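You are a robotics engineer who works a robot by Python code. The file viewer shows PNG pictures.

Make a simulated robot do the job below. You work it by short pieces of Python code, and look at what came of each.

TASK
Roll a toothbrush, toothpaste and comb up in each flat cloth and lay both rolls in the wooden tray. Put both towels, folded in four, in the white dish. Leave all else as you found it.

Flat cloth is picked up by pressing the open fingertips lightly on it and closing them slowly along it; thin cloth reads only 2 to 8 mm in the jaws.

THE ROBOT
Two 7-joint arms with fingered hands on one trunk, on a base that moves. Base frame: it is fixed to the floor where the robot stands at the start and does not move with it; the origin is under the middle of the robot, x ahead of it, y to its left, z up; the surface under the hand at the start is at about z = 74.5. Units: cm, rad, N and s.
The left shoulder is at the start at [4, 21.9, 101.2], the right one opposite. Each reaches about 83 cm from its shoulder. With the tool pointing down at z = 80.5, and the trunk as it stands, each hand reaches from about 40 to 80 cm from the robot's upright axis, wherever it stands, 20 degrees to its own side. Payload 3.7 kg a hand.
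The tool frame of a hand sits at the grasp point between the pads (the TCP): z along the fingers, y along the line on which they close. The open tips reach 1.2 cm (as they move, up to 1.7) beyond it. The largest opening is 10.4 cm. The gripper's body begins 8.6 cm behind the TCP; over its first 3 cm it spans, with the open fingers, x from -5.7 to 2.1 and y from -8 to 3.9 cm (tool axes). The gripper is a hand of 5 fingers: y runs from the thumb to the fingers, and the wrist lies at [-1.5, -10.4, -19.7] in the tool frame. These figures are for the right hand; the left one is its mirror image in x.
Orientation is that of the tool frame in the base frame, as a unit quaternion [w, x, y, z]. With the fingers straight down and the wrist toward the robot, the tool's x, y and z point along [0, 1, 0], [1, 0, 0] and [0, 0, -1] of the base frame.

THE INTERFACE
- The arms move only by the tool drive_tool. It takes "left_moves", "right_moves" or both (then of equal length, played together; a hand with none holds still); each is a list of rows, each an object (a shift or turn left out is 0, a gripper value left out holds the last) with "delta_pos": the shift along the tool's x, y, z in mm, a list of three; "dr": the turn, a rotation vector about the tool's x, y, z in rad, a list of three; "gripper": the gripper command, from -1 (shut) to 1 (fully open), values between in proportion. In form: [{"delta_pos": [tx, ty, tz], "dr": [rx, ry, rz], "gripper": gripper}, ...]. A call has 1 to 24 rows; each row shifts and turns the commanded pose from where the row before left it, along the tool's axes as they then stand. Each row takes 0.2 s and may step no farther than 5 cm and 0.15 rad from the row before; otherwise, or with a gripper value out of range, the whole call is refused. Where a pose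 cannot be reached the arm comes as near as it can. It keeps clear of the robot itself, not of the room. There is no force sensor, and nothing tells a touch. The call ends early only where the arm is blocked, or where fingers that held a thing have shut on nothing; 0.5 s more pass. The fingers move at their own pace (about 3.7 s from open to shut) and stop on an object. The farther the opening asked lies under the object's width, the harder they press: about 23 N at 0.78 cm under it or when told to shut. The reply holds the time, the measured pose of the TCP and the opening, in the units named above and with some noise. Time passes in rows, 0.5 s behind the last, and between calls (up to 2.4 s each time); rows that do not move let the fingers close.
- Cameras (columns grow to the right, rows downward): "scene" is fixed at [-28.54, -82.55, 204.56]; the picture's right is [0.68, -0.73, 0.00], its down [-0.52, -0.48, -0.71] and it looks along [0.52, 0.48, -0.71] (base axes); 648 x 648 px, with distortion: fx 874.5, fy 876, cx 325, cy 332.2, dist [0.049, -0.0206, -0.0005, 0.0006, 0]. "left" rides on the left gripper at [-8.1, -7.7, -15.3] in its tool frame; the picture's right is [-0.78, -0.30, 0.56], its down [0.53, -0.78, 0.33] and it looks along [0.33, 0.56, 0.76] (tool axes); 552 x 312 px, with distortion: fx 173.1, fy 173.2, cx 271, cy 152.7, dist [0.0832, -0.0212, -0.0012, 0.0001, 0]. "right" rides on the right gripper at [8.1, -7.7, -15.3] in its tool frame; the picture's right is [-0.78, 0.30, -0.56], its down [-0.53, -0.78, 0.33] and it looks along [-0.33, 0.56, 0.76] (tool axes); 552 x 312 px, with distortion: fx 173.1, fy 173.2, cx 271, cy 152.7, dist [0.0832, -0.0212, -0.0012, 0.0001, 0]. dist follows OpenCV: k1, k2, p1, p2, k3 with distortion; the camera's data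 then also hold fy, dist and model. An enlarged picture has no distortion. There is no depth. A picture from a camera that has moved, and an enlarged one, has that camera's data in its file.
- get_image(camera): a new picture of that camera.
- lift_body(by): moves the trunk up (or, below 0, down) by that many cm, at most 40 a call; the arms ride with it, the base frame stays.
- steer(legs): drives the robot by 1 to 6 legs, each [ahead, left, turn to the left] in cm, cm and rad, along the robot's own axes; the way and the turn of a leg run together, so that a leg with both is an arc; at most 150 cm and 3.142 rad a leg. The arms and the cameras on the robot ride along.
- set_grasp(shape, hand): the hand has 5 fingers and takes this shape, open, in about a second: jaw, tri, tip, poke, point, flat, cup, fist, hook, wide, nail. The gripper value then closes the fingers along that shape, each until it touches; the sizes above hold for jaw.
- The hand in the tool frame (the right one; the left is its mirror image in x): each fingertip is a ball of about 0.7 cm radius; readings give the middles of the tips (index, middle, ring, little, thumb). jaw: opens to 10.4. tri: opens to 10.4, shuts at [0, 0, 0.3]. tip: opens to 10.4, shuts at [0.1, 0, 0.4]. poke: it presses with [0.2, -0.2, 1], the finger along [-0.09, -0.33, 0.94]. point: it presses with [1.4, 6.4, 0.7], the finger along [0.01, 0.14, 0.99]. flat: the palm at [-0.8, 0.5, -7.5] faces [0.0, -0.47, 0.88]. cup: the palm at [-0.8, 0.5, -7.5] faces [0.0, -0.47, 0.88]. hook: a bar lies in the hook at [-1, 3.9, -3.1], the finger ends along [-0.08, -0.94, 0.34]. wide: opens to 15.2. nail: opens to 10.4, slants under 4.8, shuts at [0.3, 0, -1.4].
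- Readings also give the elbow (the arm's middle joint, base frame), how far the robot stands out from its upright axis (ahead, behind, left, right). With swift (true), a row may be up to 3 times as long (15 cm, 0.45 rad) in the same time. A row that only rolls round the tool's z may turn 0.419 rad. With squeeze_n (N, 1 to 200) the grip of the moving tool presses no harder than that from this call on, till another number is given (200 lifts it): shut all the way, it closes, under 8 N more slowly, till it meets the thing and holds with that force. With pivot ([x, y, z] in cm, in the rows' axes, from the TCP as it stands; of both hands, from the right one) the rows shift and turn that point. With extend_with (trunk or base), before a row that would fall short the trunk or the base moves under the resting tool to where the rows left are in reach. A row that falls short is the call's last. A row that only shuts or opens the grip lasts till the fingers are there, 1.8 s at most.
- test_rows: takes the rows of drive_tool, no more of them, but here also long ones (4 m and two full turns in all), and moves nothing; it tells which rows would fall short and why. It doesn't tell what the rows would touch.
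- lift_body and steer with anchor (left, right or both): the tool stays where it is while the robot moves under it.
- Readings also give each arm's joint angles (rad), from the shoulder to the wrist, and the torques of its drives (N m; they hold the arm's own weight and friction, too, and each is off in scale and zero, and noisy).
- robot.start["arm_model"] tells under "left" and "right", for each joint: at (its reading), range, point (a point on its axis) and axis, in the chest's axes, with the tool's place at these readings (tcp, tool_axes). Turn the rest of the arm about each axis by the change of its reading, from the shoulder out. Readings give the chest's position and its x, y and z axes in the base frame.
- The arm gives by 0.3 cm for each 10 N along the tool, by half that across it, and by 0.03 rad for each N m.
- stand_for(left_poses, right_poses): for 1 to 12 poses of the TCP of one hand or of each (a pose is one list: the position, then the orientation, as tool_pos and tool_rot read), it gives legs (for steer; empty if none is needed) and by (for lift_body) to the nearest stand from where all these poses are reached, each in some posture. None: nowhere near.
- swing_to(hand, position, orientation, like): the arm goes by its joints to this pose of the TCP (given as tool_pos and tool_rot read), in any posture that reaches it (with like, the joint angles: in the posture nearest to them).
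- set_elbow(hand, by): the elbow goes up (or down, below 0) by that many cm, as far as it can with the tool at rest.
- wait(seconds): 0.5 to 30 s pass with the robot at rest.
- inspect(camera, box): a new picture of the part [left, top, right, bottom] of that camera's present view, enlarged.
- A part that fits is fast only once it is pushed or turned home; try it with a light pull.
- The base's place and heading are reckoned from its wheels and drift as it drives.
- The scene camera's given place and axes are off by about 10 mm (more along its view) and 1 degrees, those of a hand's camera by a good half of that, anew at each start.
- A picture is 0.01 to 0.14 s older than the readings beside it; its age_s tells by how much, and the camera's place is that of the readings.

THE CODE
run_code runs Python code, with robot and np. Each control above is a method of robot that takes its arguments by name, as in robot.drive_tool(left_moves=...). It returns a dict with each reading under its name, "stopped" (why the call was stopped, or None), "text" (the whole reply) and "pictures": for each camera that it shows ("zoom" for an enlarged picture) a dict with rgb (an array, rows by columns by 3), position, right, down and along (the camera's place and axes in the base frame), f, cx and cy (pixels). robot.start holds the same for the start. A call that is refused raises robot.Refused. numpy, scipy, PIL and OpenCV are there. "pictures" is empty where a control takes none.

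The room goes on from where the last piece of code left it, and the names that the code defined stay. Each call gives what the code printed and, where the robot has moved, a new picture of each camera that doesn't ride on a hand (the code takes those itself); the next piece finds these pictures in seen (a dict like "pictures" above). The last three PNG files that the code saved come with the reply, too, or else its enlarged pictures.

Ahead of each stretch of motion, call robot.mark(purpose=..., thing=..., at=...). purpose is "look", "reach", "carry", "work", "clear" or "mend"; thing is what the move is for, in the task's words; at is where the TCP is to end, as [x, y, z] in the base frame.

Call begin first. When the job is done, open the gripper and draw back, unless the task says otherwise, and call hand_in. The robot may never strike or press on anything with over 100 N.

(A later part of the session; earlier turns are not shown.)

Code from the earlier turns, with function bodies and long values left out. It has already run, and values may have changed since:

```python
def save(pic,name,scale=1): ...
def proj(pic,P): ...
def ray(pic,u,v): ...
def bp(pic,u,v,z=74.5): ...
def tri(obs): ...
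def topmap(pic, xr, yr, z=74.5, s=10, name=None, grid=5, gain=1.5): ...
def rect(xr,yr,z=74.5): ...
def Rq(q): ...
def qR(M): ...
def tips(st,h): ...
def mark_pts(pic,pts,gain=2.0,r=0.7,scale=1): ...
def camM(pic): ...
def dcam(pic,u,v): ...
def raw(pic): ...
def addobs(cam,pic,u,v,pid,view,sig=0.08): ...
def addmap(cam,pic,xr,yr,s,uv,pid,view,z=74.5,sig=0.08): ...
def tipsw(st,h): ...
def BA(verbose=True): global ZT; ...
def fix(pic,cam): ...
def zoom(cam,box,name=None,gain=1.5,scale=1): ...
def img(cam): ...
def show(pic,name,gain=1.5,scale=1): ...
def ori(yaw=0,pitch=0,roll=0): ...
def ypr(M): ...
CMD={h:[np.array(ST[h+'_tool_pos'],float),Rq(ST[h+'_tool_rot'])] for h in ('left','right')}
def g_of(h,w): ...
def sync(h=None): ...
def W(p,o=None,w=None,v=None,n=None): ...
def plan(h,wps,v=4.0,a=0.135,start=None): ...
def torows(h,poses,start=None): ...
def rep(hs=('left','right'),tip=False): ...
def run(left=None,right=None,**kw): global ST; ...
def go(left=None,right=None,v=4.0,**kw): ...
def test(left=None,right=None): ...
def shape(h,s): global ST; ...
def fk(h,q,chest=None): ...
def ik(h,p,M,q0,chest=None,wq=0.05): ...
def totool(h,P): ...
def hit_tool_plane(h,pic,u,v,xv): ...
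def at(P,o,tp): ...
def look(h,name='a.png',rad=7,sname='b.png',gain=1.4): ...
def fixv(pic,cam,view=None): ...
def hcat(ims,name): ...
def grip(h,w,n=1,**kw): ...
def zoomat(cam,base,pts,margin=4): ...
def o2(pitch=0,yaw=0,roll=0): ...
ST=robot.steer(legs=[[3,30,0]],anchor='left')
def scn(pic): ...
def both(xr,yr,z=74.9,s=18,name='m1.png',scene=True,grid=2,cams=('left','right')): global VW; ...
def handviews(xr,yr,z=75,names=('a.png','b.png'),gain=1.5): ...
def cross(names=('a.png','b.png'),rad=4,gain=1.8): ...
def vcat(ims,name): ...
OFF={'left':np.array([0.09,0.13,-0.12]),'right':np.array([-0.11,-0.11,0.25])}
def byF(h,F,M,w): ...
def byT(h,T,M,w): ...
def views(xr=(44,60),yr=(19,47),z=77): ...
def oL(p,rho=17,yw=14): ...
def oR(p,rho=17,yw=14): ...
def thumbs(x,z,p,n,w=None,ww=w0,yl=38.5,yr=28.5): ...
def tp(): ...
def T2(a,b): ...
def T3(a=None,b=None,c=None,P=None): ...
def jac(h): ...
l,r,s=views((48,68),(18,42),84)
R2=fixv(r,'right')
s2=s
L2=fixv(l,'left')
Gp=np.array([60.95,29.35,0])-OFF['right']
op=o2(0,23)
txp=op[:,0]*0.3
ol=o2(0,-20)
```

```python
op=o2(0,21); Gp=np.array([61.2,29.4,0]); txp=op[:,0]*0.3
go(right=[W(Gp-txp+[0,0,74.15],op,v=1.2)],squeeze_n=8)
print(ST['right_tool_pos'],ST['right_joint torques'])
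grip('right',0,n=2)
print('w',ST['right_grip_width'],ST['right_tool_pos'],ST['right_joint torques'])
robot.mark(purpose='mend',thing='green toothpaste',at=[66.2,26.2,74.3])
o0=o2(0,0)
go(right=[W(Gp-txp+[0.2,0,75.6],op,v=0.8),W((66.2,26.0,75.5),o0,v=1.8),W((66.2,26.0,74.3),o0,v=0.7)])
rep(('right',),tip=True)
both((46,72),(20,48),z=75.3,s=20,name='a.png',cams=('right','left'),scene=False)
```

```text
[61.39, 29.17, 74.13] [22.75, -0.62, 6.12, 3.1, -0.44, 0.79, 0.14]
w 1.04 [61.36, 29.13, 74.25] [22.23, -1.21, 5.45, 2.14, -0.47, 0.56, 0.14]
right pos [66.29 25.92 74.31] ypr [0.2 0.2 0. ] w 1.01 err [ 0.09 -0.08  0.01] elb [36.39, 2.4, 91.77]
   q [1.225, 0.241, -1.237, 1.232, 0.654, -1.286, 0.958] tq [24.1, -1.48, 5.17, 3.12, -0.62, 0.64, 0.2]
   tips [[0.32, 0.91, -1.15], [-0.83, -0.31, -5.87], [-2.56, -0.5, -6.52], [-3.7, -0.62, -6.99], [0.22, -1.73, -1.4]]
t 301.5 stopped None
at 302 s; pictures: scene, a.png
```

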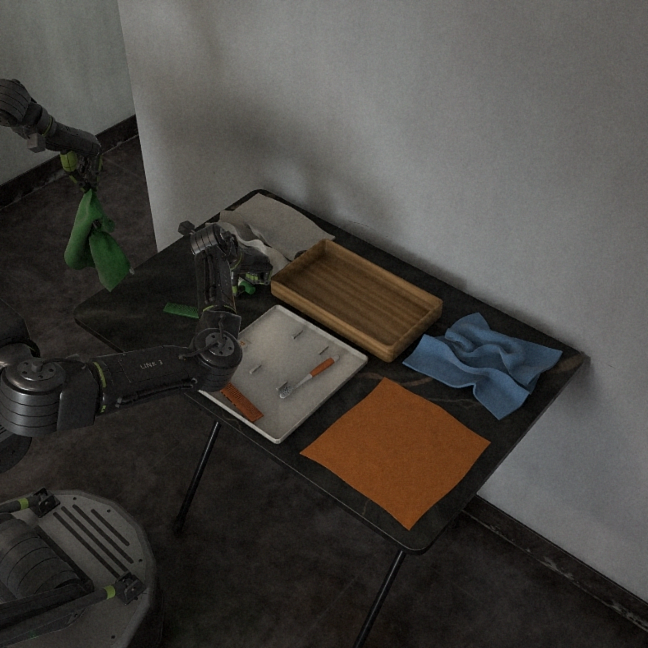

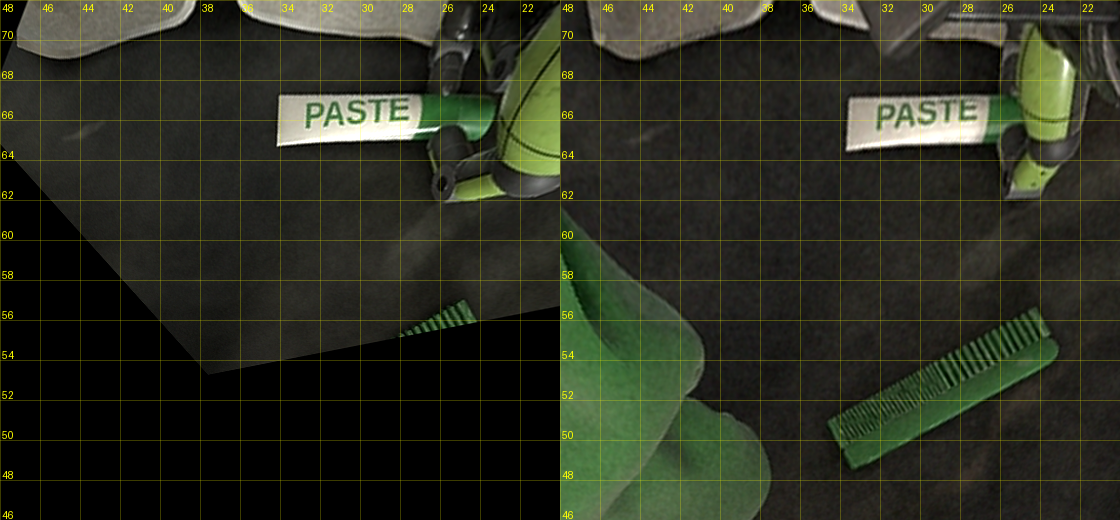

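```python
robot.mark(purpose='mend',thing='green comb',at=[53,29,74.0])
oc=o2(0,28.7); Gc=np.array([53.05,29.2,0]); txc=oc[:,0]*0.3
go(right=[W(None,w=3.7,n=4),W((66.0,26,78),o0,v=2),W(Gc-txc+[1.5,0,78.5],oc),W(Gc-txc+[0,0,76.0],oc,v=2)],squeeze_n=5)
rep(('right',),tip=True)
both((46,60),(20,38),z=75.15,s=30,name='a.png',cams=('right','left'),scene=False)
```

```text
right pos [53.21 28.88 76.03] ypr [28.9  0.1  0.2] w 3.73 err [ 0.02 -0.06  0.03] elb [33.9, -4.4, 91.0]
   q [1.175, 0.466, -1.265, 1.805, 0.81, -1.285, 0.773] tq [20.06, -0.14, 6.2, 2.42, -0.46, 0.8, 0.13]
   tips [[0.15, 2.55, -1.44], [-0.8, -0.47, -4.81], [-2.46, -0.72, -5.58], [-3.62, -0.81, -6.21], [0.05, -2.56, -1.48]]
t 305.2 stopped None
at 306 s; pictures: scene, a.png
```

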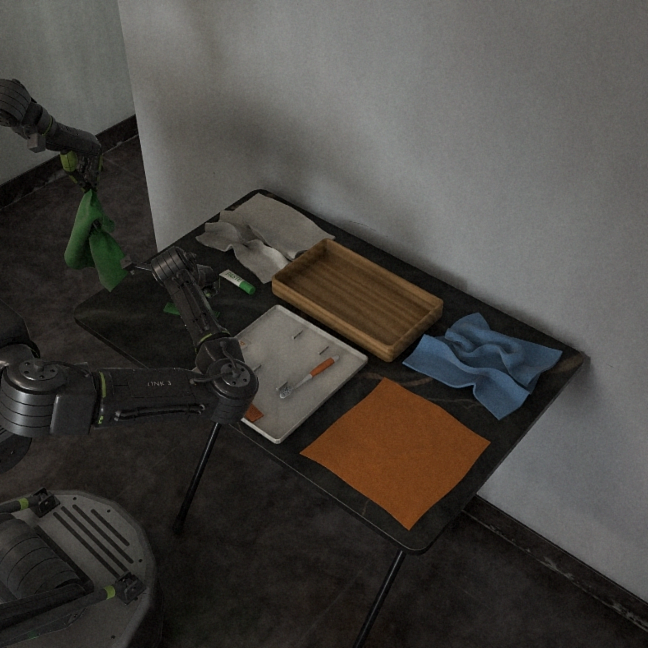

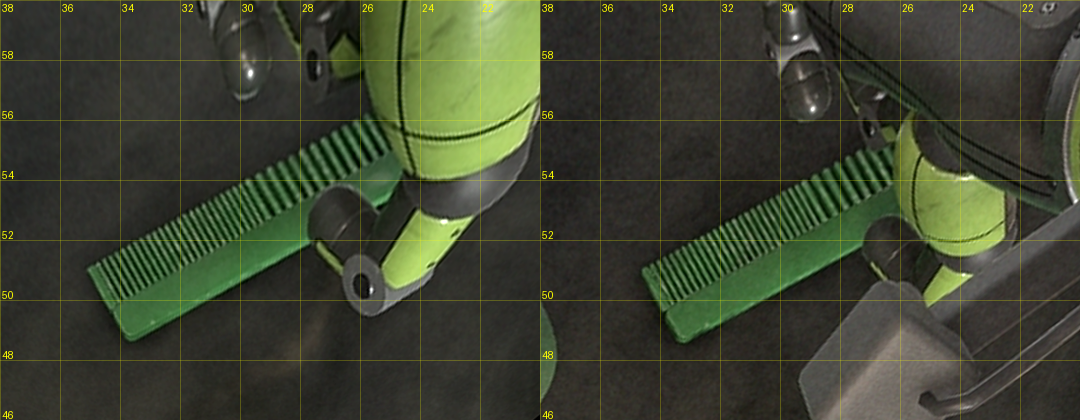

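```python
go(right=[W(Gc-txc+[-0.1,0.1,73.9],oc,v=0.8)])
print(ST['right_tool_pos'],ST['right_joint torques'])
grip('right',0,n=2)
print('w',ST['right_grip_width'],ST['right_tool_pos'],ST['right_joint torques'])
go(right=[W(Gc-txc+[0,0,76.3],oc,v=0.8)])
print('w',ST['right_grip_width'])
test(right=[W((65,41,76),o2(0,5)),W((65,41,74.2),o2(0,5))])
l,r,s=views((46,60),(20,38),77)
```

```text
[53.16, 29.08, 73.94] [19.56, 0.28, 6.3, 2.99, -0.54, 0.76, 0.15]
w 2.28 [53.17, 28.98, 73.97] [20.01, -1.16, 5.76, 2.39, -0.37, 0.51, 0.16]
w 2.25
every row is in reach
right fingertips at the last pose, as now bent (base frame): [[66.8, 41.5, 75.6], [64.8, 40.2, 79.9], [64.6, 38.5, 80.5], [64.7, 37.3, 81.1], [63.0, 41.0, 75.7]]
at 315 s; pictures: scene, a.png, b.png, c.png
```

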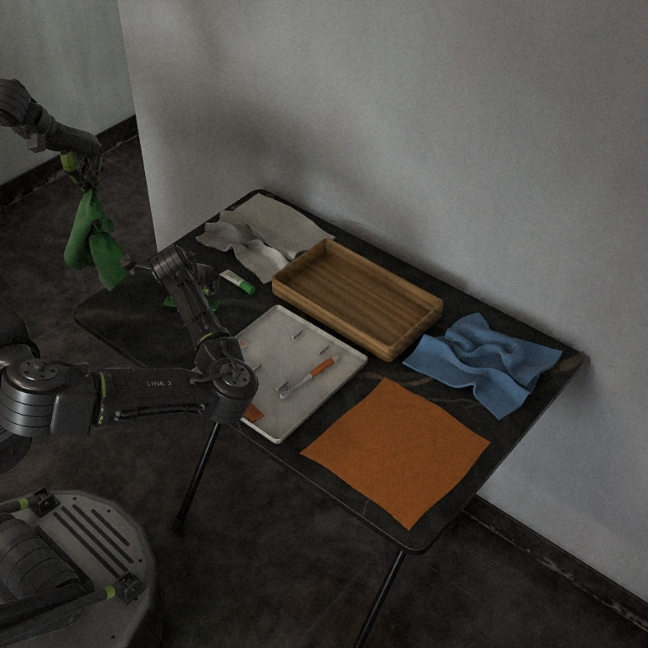

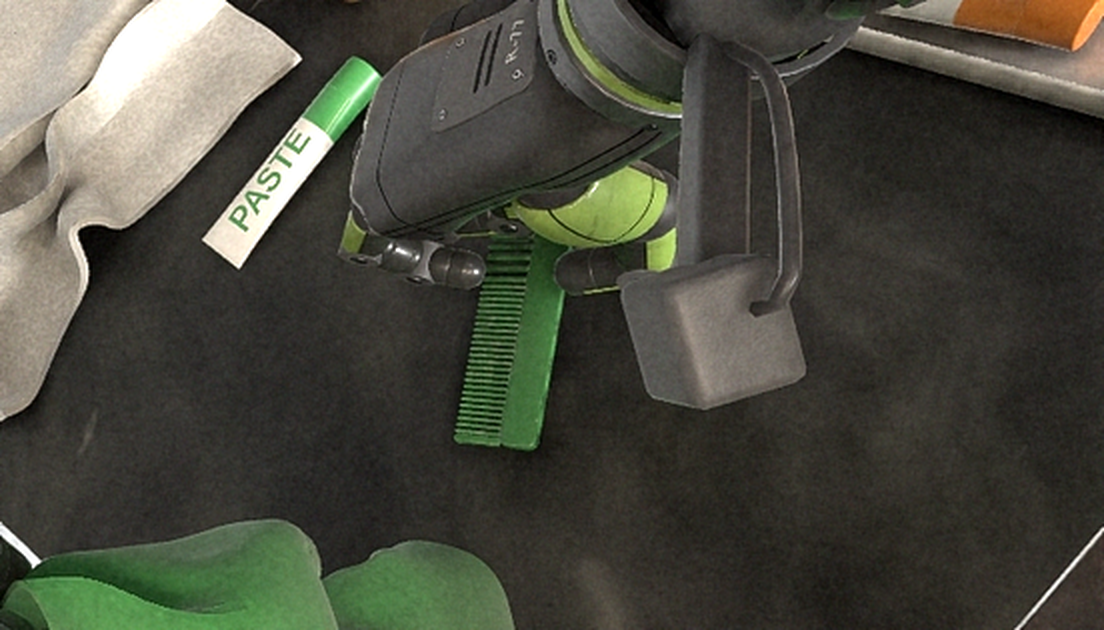

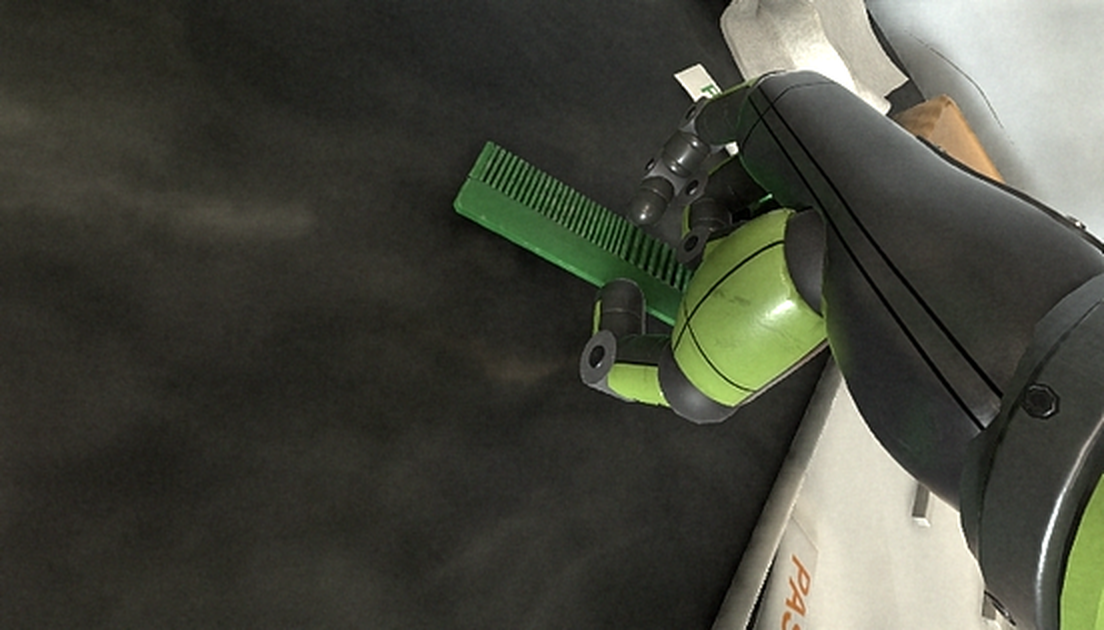

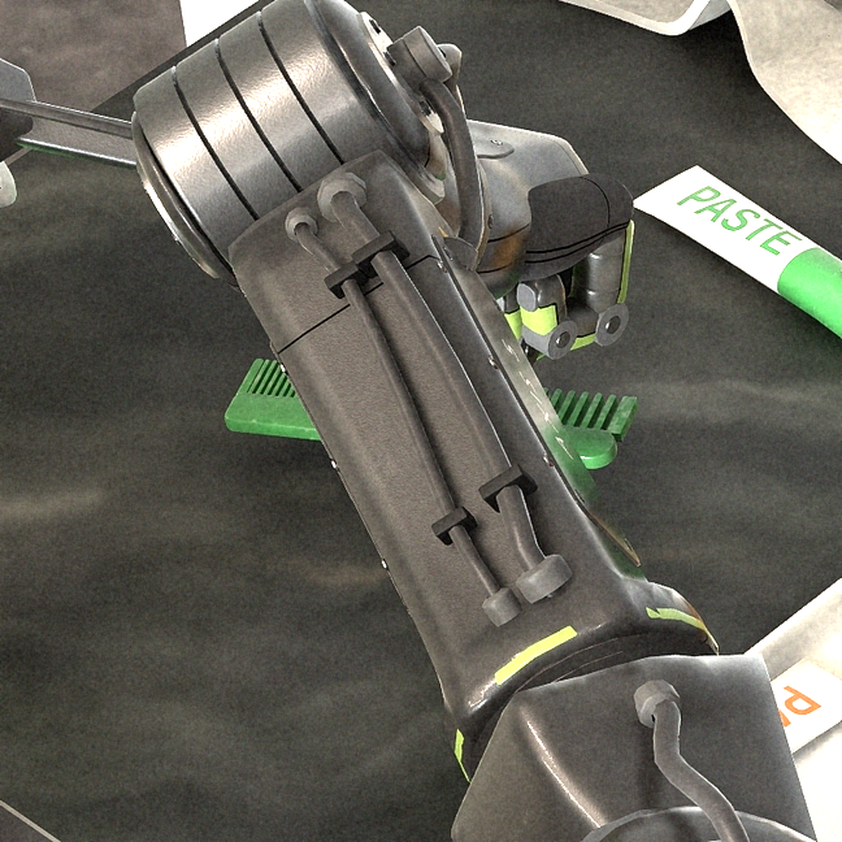

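```python
oc2=o2(0,4)
go(right=[W((62,33,77.2),o2(0,14),v=3),W((65,40.8,76),oc2,v=2.5),W((65,40.8,74.15),oc2,v=0.7)])
print(ST['right_tool_pos'],ST['right_joint torques'],ST['right_grip_width'])
go(right=[W(None,w=3.9,n=4),W((65,40.6,78.5),oc2,v=2),W((60,20,84),o2(0,25))])
rep(('right',))
both((36,72),(18,50),z=75.15,s=16,name='a.png',cams=('right','left'))
l,r,s=views((36,54),(34,52),88)
show(s,'c.png',2,1.3); 
both((36,72),(18,50),z=75.15,s=16,name='a.png',cams=('right','left'))
```

```text
[65.07, 40.78, 74.12] [24.65, -3.11, 4.57, 1.35, -0.54, 0.52, 0.14] 2.24
right pos [60.09 19.99 83.97] ypr [25.1 -0.2  0.1] w 3.97 err [ 0.09 -0.01 -0.03] elb [33.4, -9.1, 99.7]
   q [1.482, 0.634, -1.377, 1.634, 1.155, -1.164, 0.602] tq [22.7, -0.71, 6.74, 0.59, -0.32, 0.69, 0.19]
t 322.2 stopped None
at 328 s; pictures: scene, b.png, c.png, a.png
```

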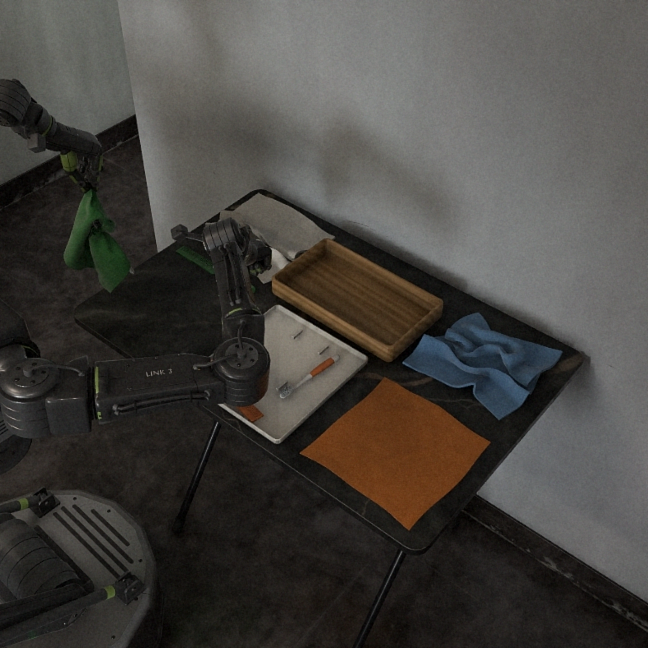

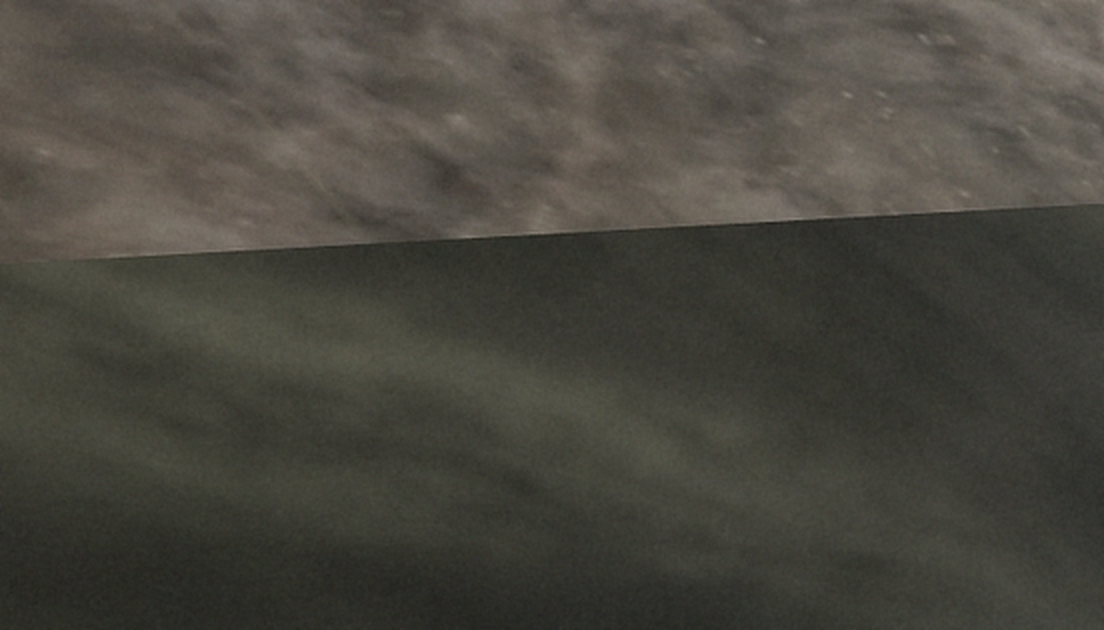

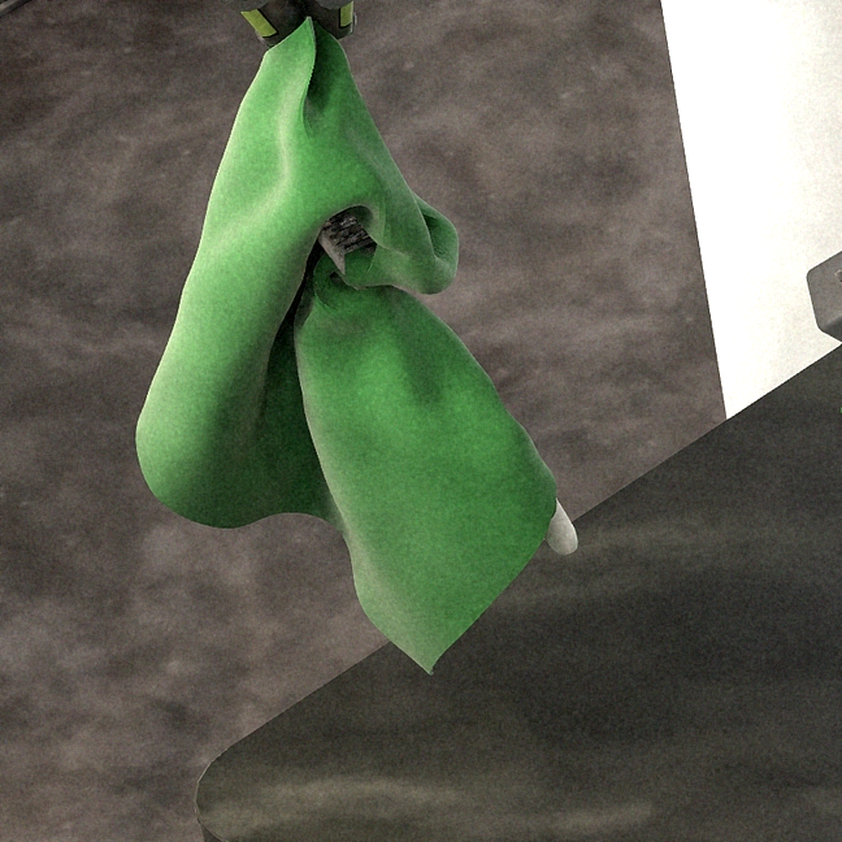

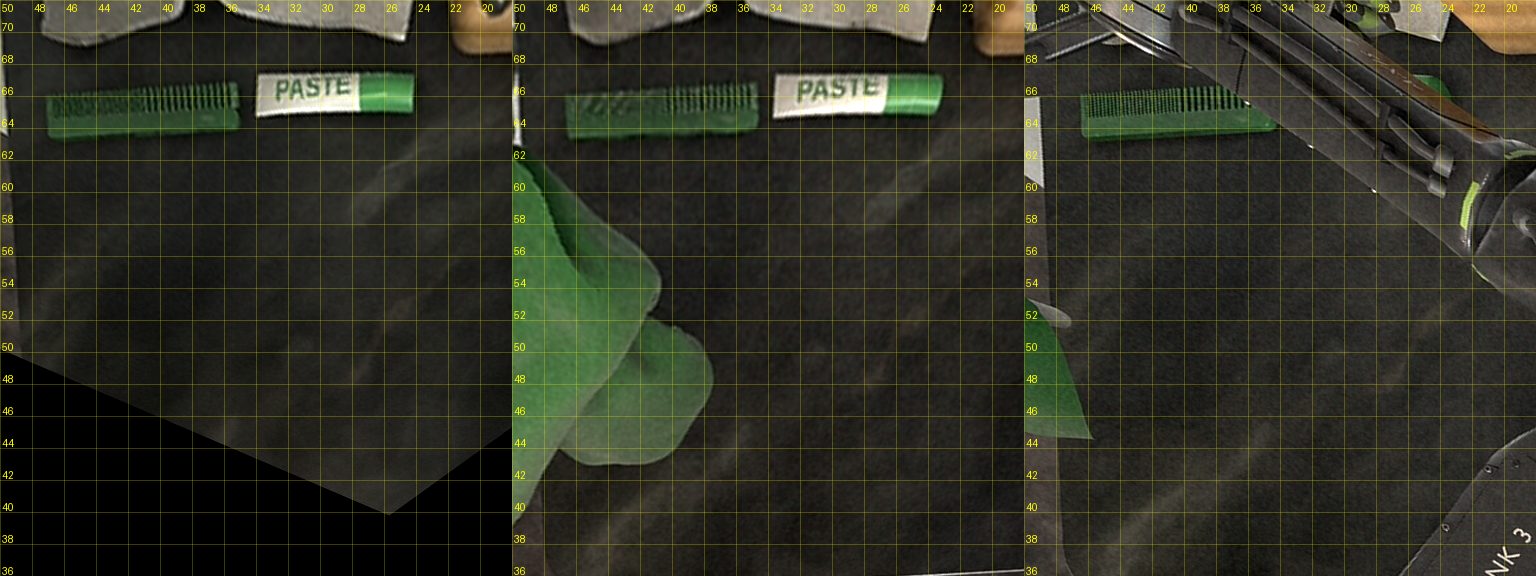

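```python
robot.mark(purpose='mend',thing='green cloth',at=[51,32,99])
ol=o2(0,-38)
go(left=[W((50,34,103),ol,v=2.2),W((51,32,99.5),ol,v=1.5)],right=[W((59,15,83),o2(0,40))],squeeze_n=12)
rep()
l,r,s=views((44,64),(20,40),84)
L2,R2,s2=fixv(l,'left'),fixv(r,'right'),s
```

```text
left pos [50.99 32.04 99.45] ypr [-37.9   0.1  -0.1] w 0.0 err [-0.01  0.04 -0.05] elb [33.9, 65.9, 110.28]
   q [1.864, 0.518, -1.368, 1.735, 1.518, -1.33, 0.618] tq [15.98, 0.21, 7.07, -2.14, -0.44, 0.6, -0.03]
right pos [59.01 14.96 82.96] ypr [39.9 -0.2 -0.1] w 3.97 err [ 0.01 -0.04 -0.04] elb [30.61, -12.8, 98.79]
   q [1.428, 0.778, -1.328, 1.62, 1.388, -1.073, 0.141] tq [20.49, -0.36, 6.86, 1.02, -0.09, 0.98, 0.18]
t 331.2 stopped None
at 335 s; pictures: scene, a.png, b.png, c.png
```

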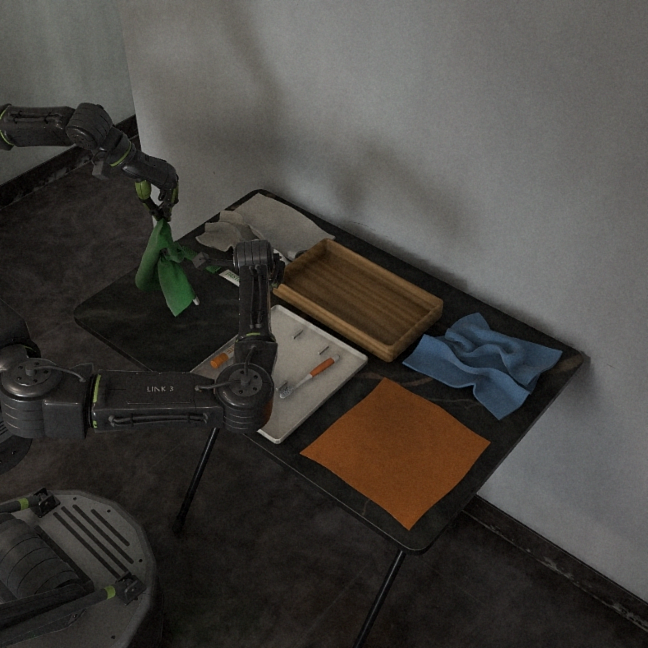

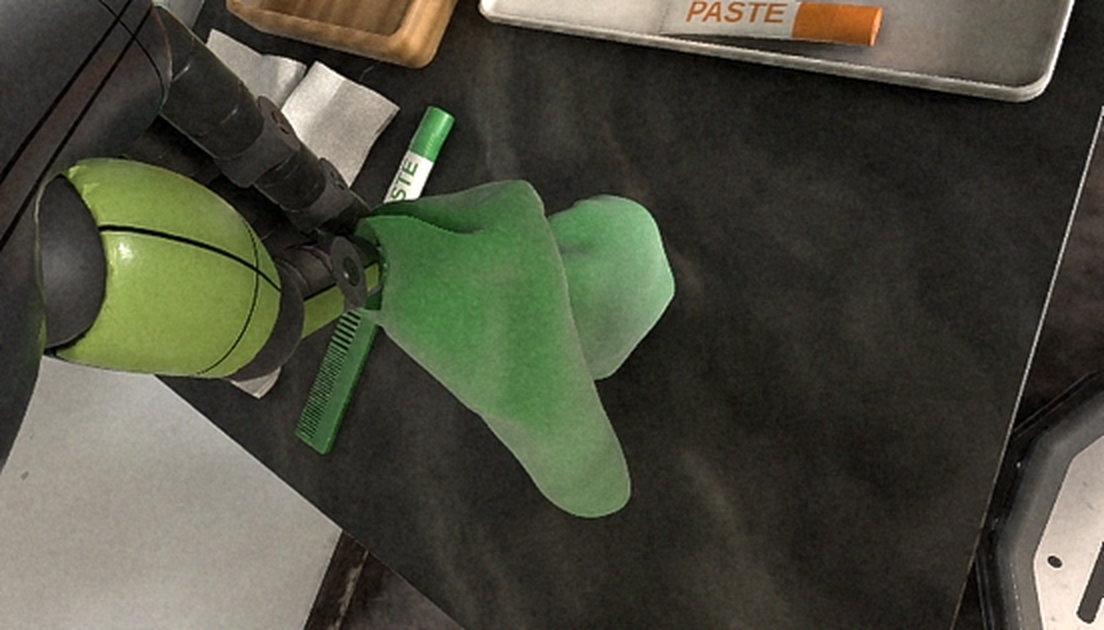

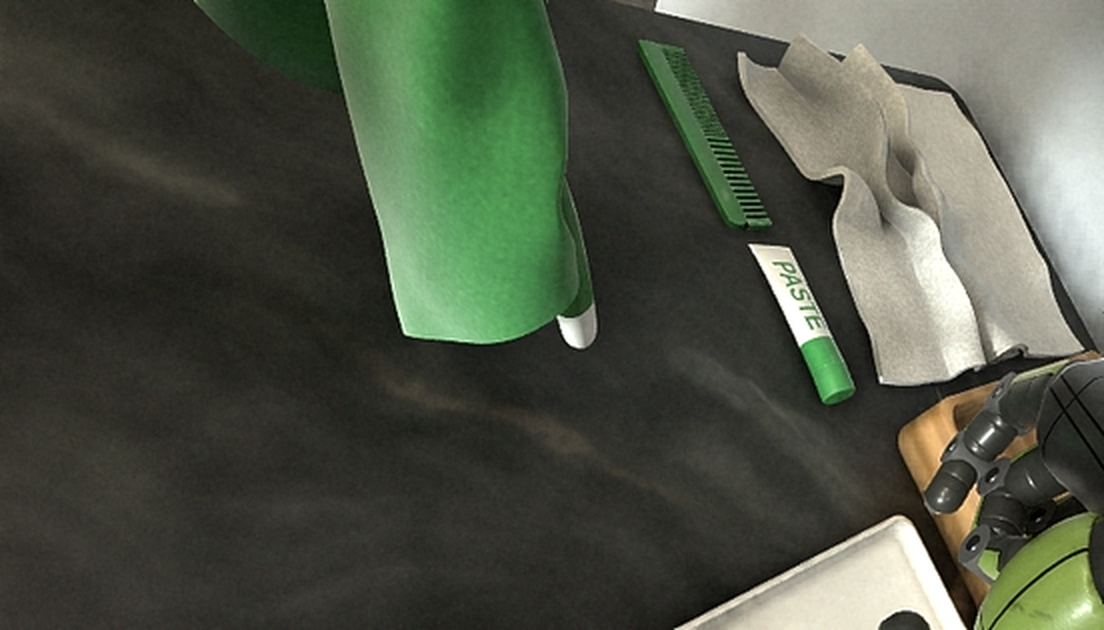

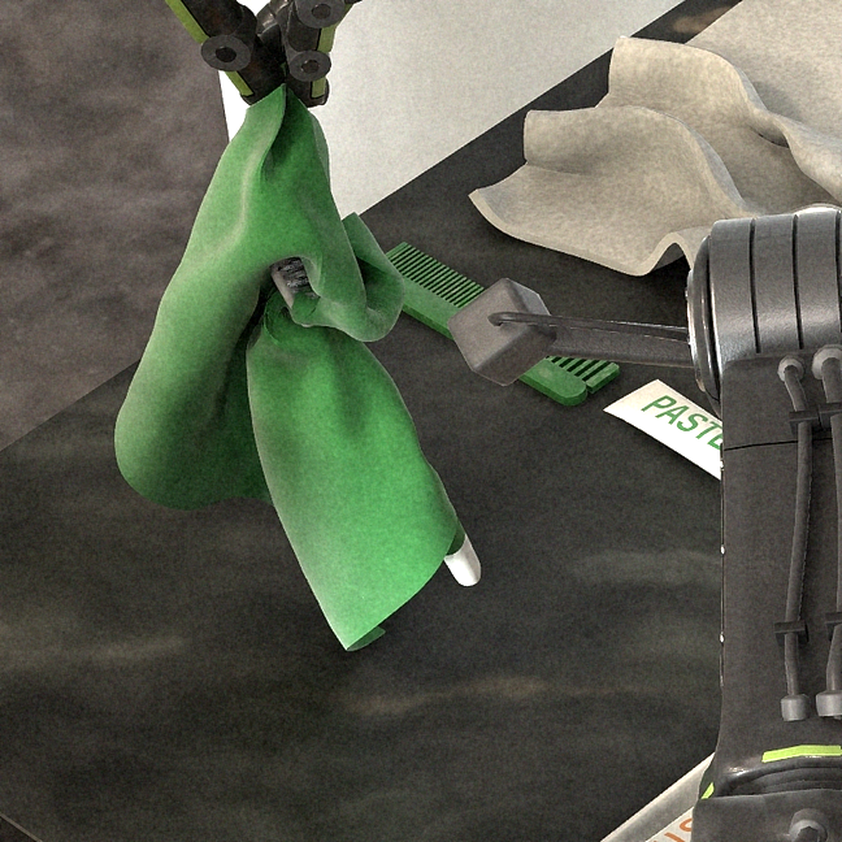

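```python
E,_=T3(None,(580,345),(470,583)); print(E,_)
H_,_=T3(None,None,(292,280)) if False else (None,None)
dz=E[2]-75.0
p0=CMD['left'][0]+np.array([56.5-E[0],23.0-E[1],-dz-0.3]); print(p0)
# arc about the planted end
e=np.array([56.5,23.0,75.0]); r0=np.linalg.norm(p0-e); print(r0)
tgt=np.array([53.5,42.5,86.5]); print(np.linalg.norm(tgt-e))
test(left=[W(p0,ol),W(tgt,o2(0,-38))])
```

```text
[53.86 28.14 76.66] [0.16 0.16]
[53.64 26.86 97.54]
23.04627518710996
22.83637449333847
every row is in reach
left fingertips at the last pose, as now bent (base frame): [[54.1, 41.8, 85.9], [53.8, 43.7, 86.3], [55.2, 44.7, 86.5], [56.3, 45.8, 87.7], [53.2, 42.8, 86.3]]
at 335 s; pictures: scene
```

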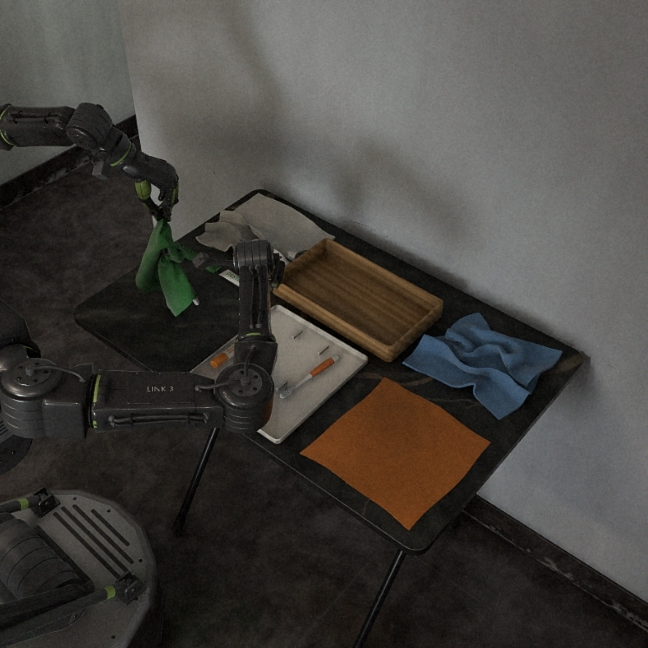

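```python
go(left=[W(p0+[0,0,1.5],ol,v=1.8),W(p0,ol,v=1.0),W((54.8,34,95),ol,v=2),W((55.3,40,89),ol,v=2),W((55.3,41,84),ol,v=1.5)])
rep(('left',))
l,r,s=views((42,64),(18,46),78)
L2,R2,s2=fixv(l,'left'),fixv(r,'right'),s
```

```text
left pos [55.3  41.05 83.94] ypr [-38.    0.2   0.1] w 0.0 err [ 0.    0.05 -0.06] elb [30.89, 72.51, 101.59]
   q [1.574, 0.768, -1.494, 1.791, 1.342, -1.049, 0.415] tq [16.43, 0.49, 7.31, -1.21, -0.2, 0.63, -0.11]
t 339.7 stopped None
at 343 s; pictures: scene, a.png, b.png, c.png
```

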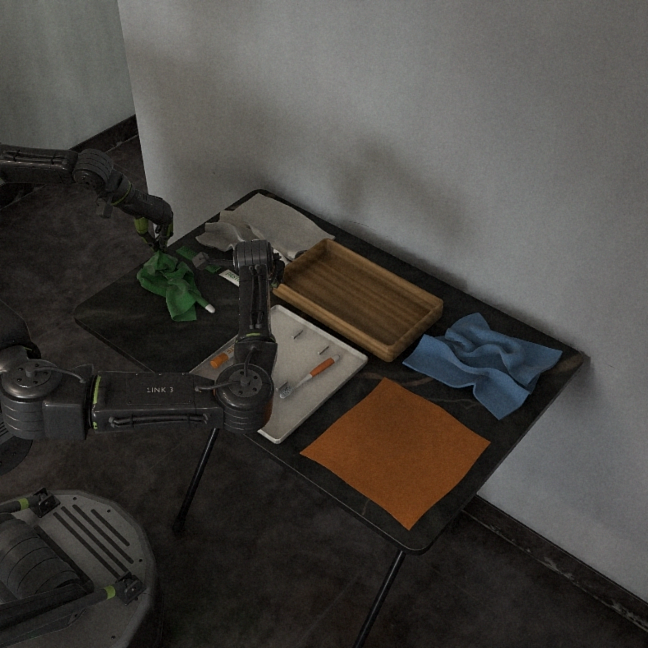

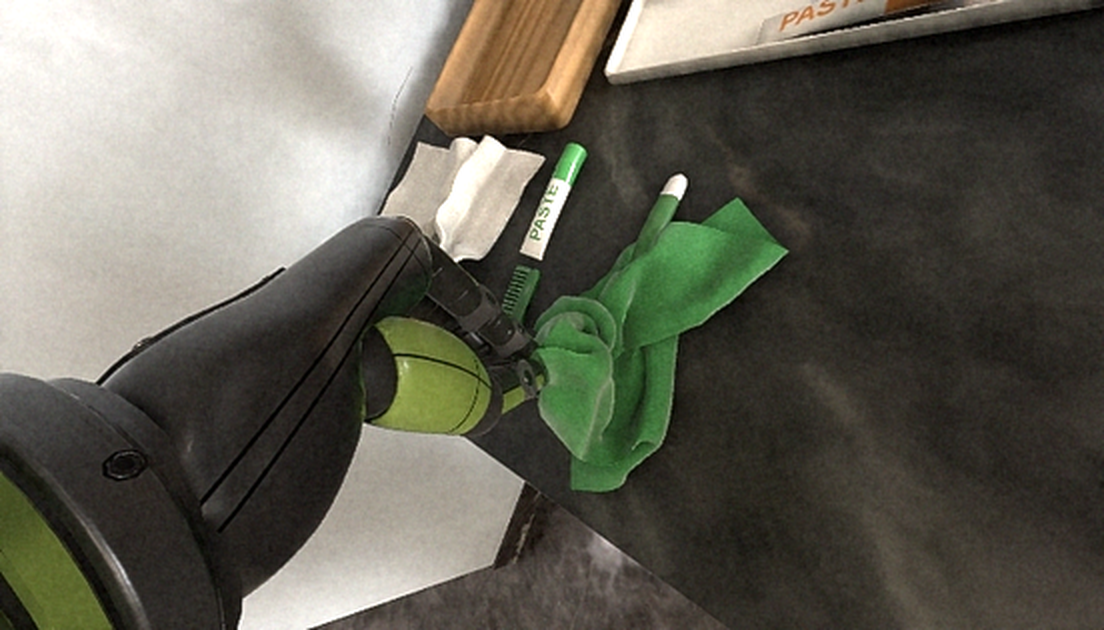

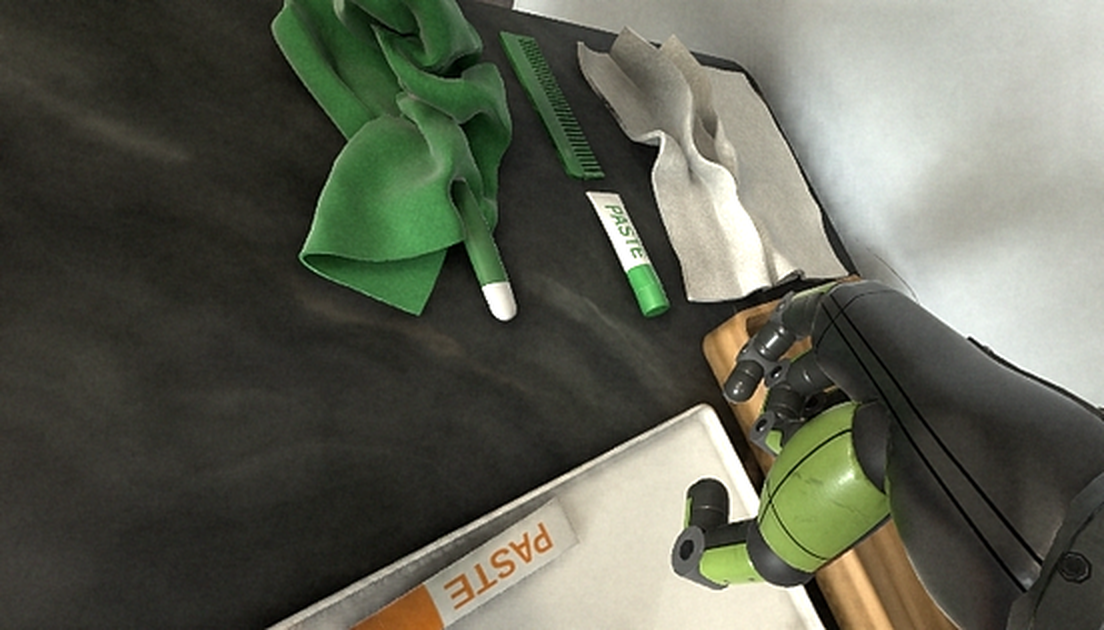

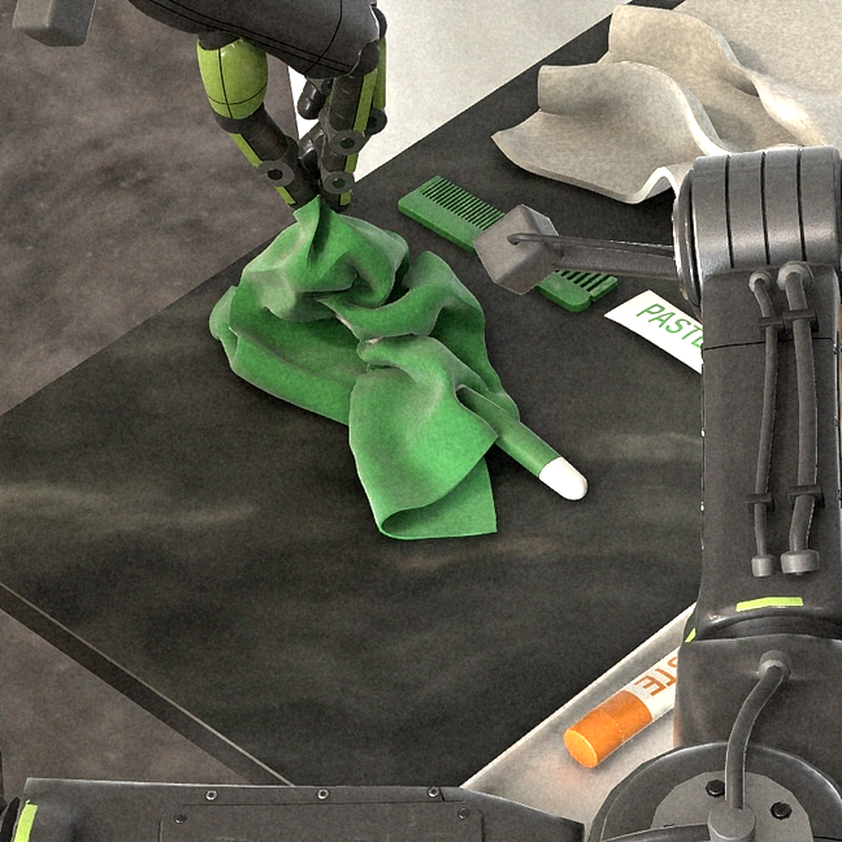

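```python
print('white ctr',T3((674,185),(500,302),(565,478)),T3((674,185),None,(565,478)))
print('handle at cloth',T3(None,(460,185),(462,392)))
print('head',bp(s2,345/1.3,325/1.3,77.5),bp(s2,345/1.3,325/1.3,78.5))
both((46,66),(18,46),z=75.6,s=20,name='a.png')
```

```text
white ctr (array([55.99, 26.24, 75.62]), array([0.14, 0.19, 0.19])) (array([56.05, 26.13, 75.52]), array([0.12, 0.12]))
handle at cloth (array([56.37, 33.61, 75.72]), array([0.14, 0.14]))
head [54.563 39.026 77.5  ] [53.907 38.063 78.5  ]
at 349 s; pictures: a.png
```

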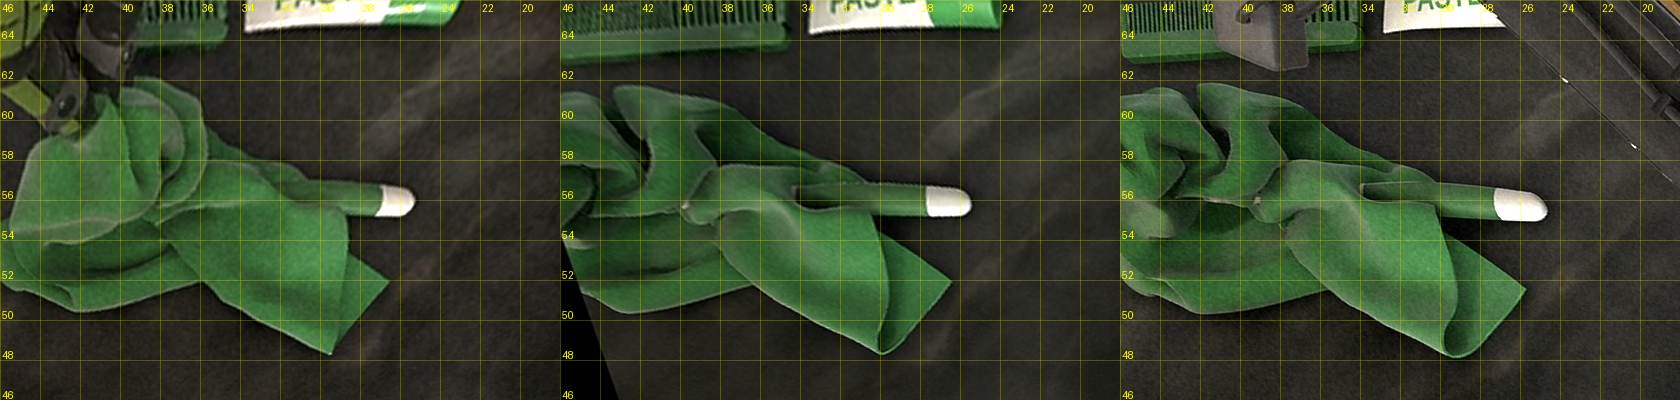

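```python
robot.mark(purpose='mend',thing='green toothbrush',at=[56.3,31.8,74.1])
orr=o2(0,0,20); NP=np.array([0.25,0,-1.4])
def np_(P,o,side=1): return np.array(P,float)-o@(NP*[side,1,1])
wp=[W(np_((56.3,25,80),orr),orr,w=3.0),W(np_((56.3,27.3,75.8),orr),orr,v=2),W(np_((56.35,31.5,75.6),orr),orr,v=1.2)]
test(right=wp)
go(right=wp,squeeze_n=20)
rep(('right',),tip=True)
l,r,s=views((48,64),(24,44),77)
```

```text
every row is in reach
right fingertips at the last pose, as now bent (base frame): [[59.0, 31.5, 75.6], [56.0, 29.4, 78.4], [55.7, 27.5, 78.5], [55.6, 26.3, 78.8], [53.7, 31.4, 75.7]]
right pos [56.45 31.76 74.19] ypr [ 0.2 -0.1 20. ] w 3.11 err [ 0.1   0.02 -0.01] elb [34.4, -3.51, 91.18]
   q [1.196, 0.435, -1.389, 1.712, 0.682, -1.148, 1.456] tq [21.03, -0.42, 6.65, 2.33, -0.57, 0.75, 0.13]
   tips [[0.26, 2.2, -1.45], [-0.9, -0.38, -4.7], [-2.46, -0.69, -5.55], [-3.59, -0.72, -6.15], [0.22, -2.2, -1.48]]
t 353.2 stopped None
at 353 s; pictures: scene, a.png, b.png, c.png
```

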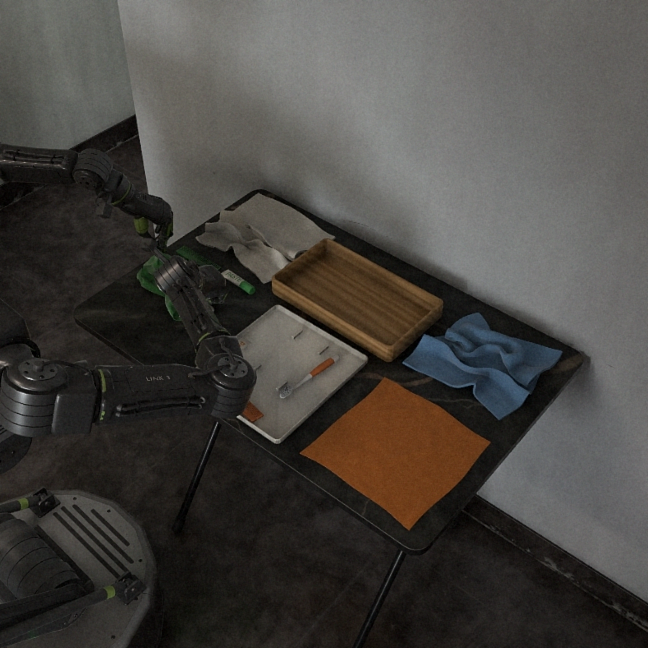

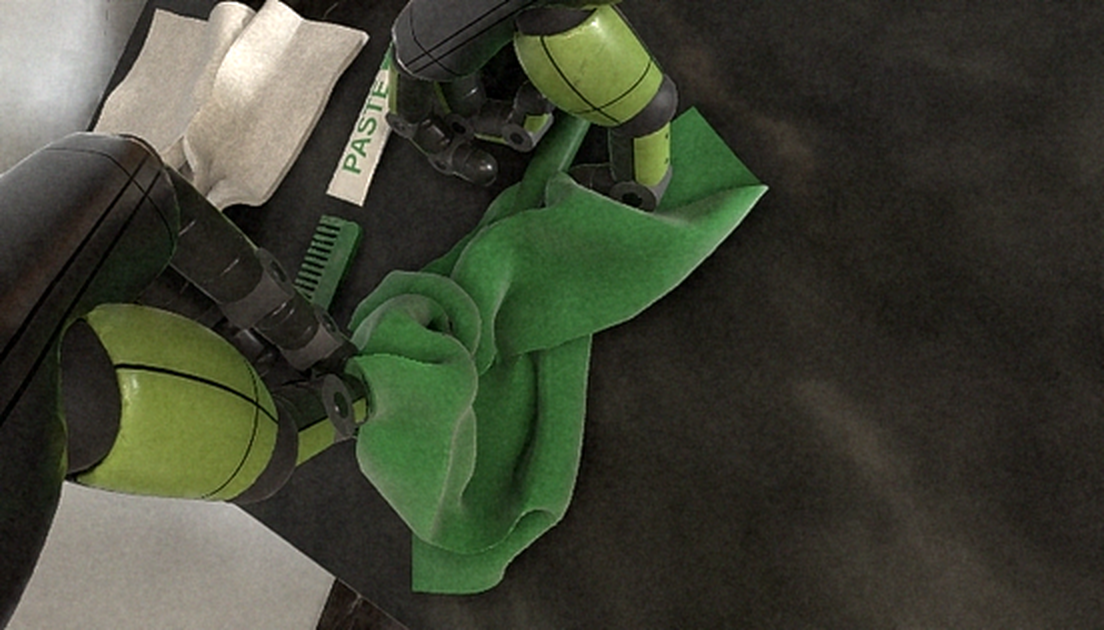

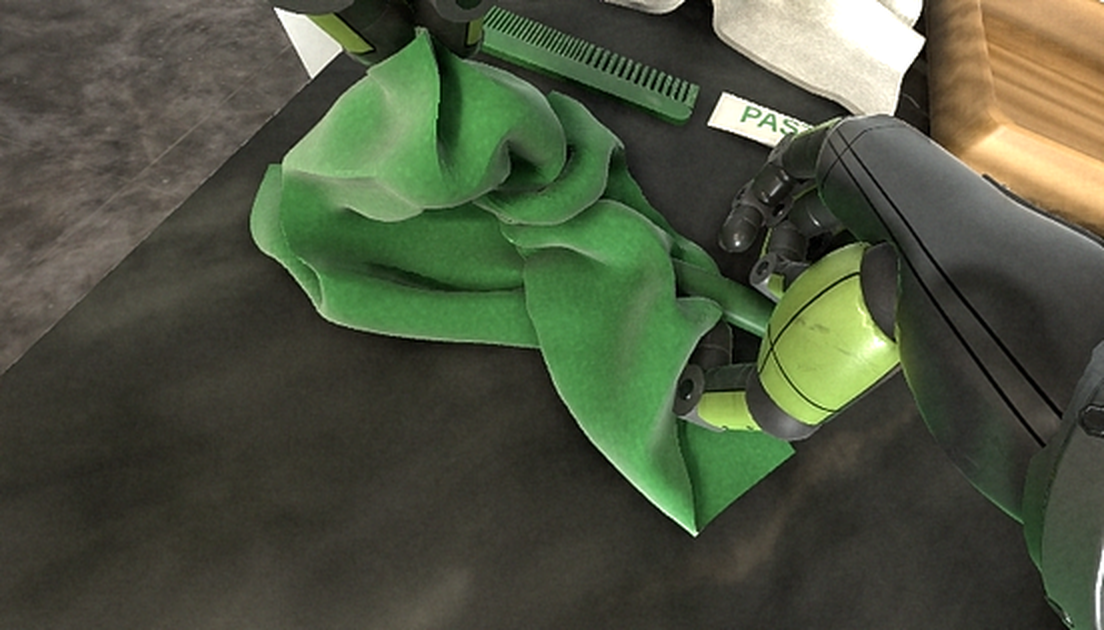

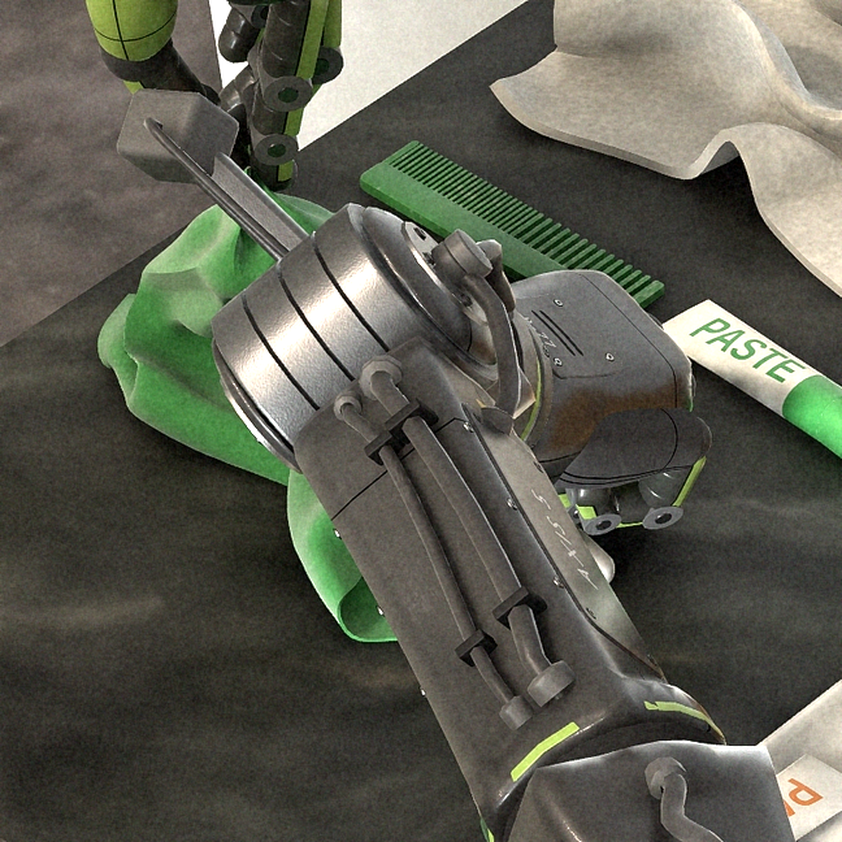

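```python
go(right=[W(np_((56.35,31.5,75.3),orr),orr,w=0,n=2),W(None,n=4)])
print(ST['right_tool_pos'],ST['right_grip_width'],ST['right_joint torques'])
tl0=np.array(ST['left_joint torques']); tr0=np.array(ST['right_joint torques'])
robot.mark(purpose='mend',thing='green cloth',at=[56.5,35.5,87])
ol=o2(0,-38,-10)
go(left=[W((56.3,38.5,85.0),ol,v=1.2),W((56.5,36.3,85.0),ol,v=1.0)],squeeze_n=14)
print((np.array(ST['left_joint torques'])-tl0).round(2),(np.array(ST['right_joint torques'])-tr0).round(2),ST['left_tool_pos'],ST['right_tool_pos'],ST['right_grip_width'])
l,r,s=views((48,64),(28,46),79)
```

```text
[56.41, 31.75, 73.94] 0.72 [20.49, -0.26, 6.31, 2.46, -0.66, 0.6, 0.16]
[ 0.9   1.05  0.13  0.28 -0.02  0.1   0.03] [ 0.52 -0.77  0.06  0.03  0.06  0.04 -0.01] [56.53, 36.41, 84.97] [56.42, 31.73, 73.93] 0.46
at 357 s; pictures: scene, a.png, b.png, c.png
```

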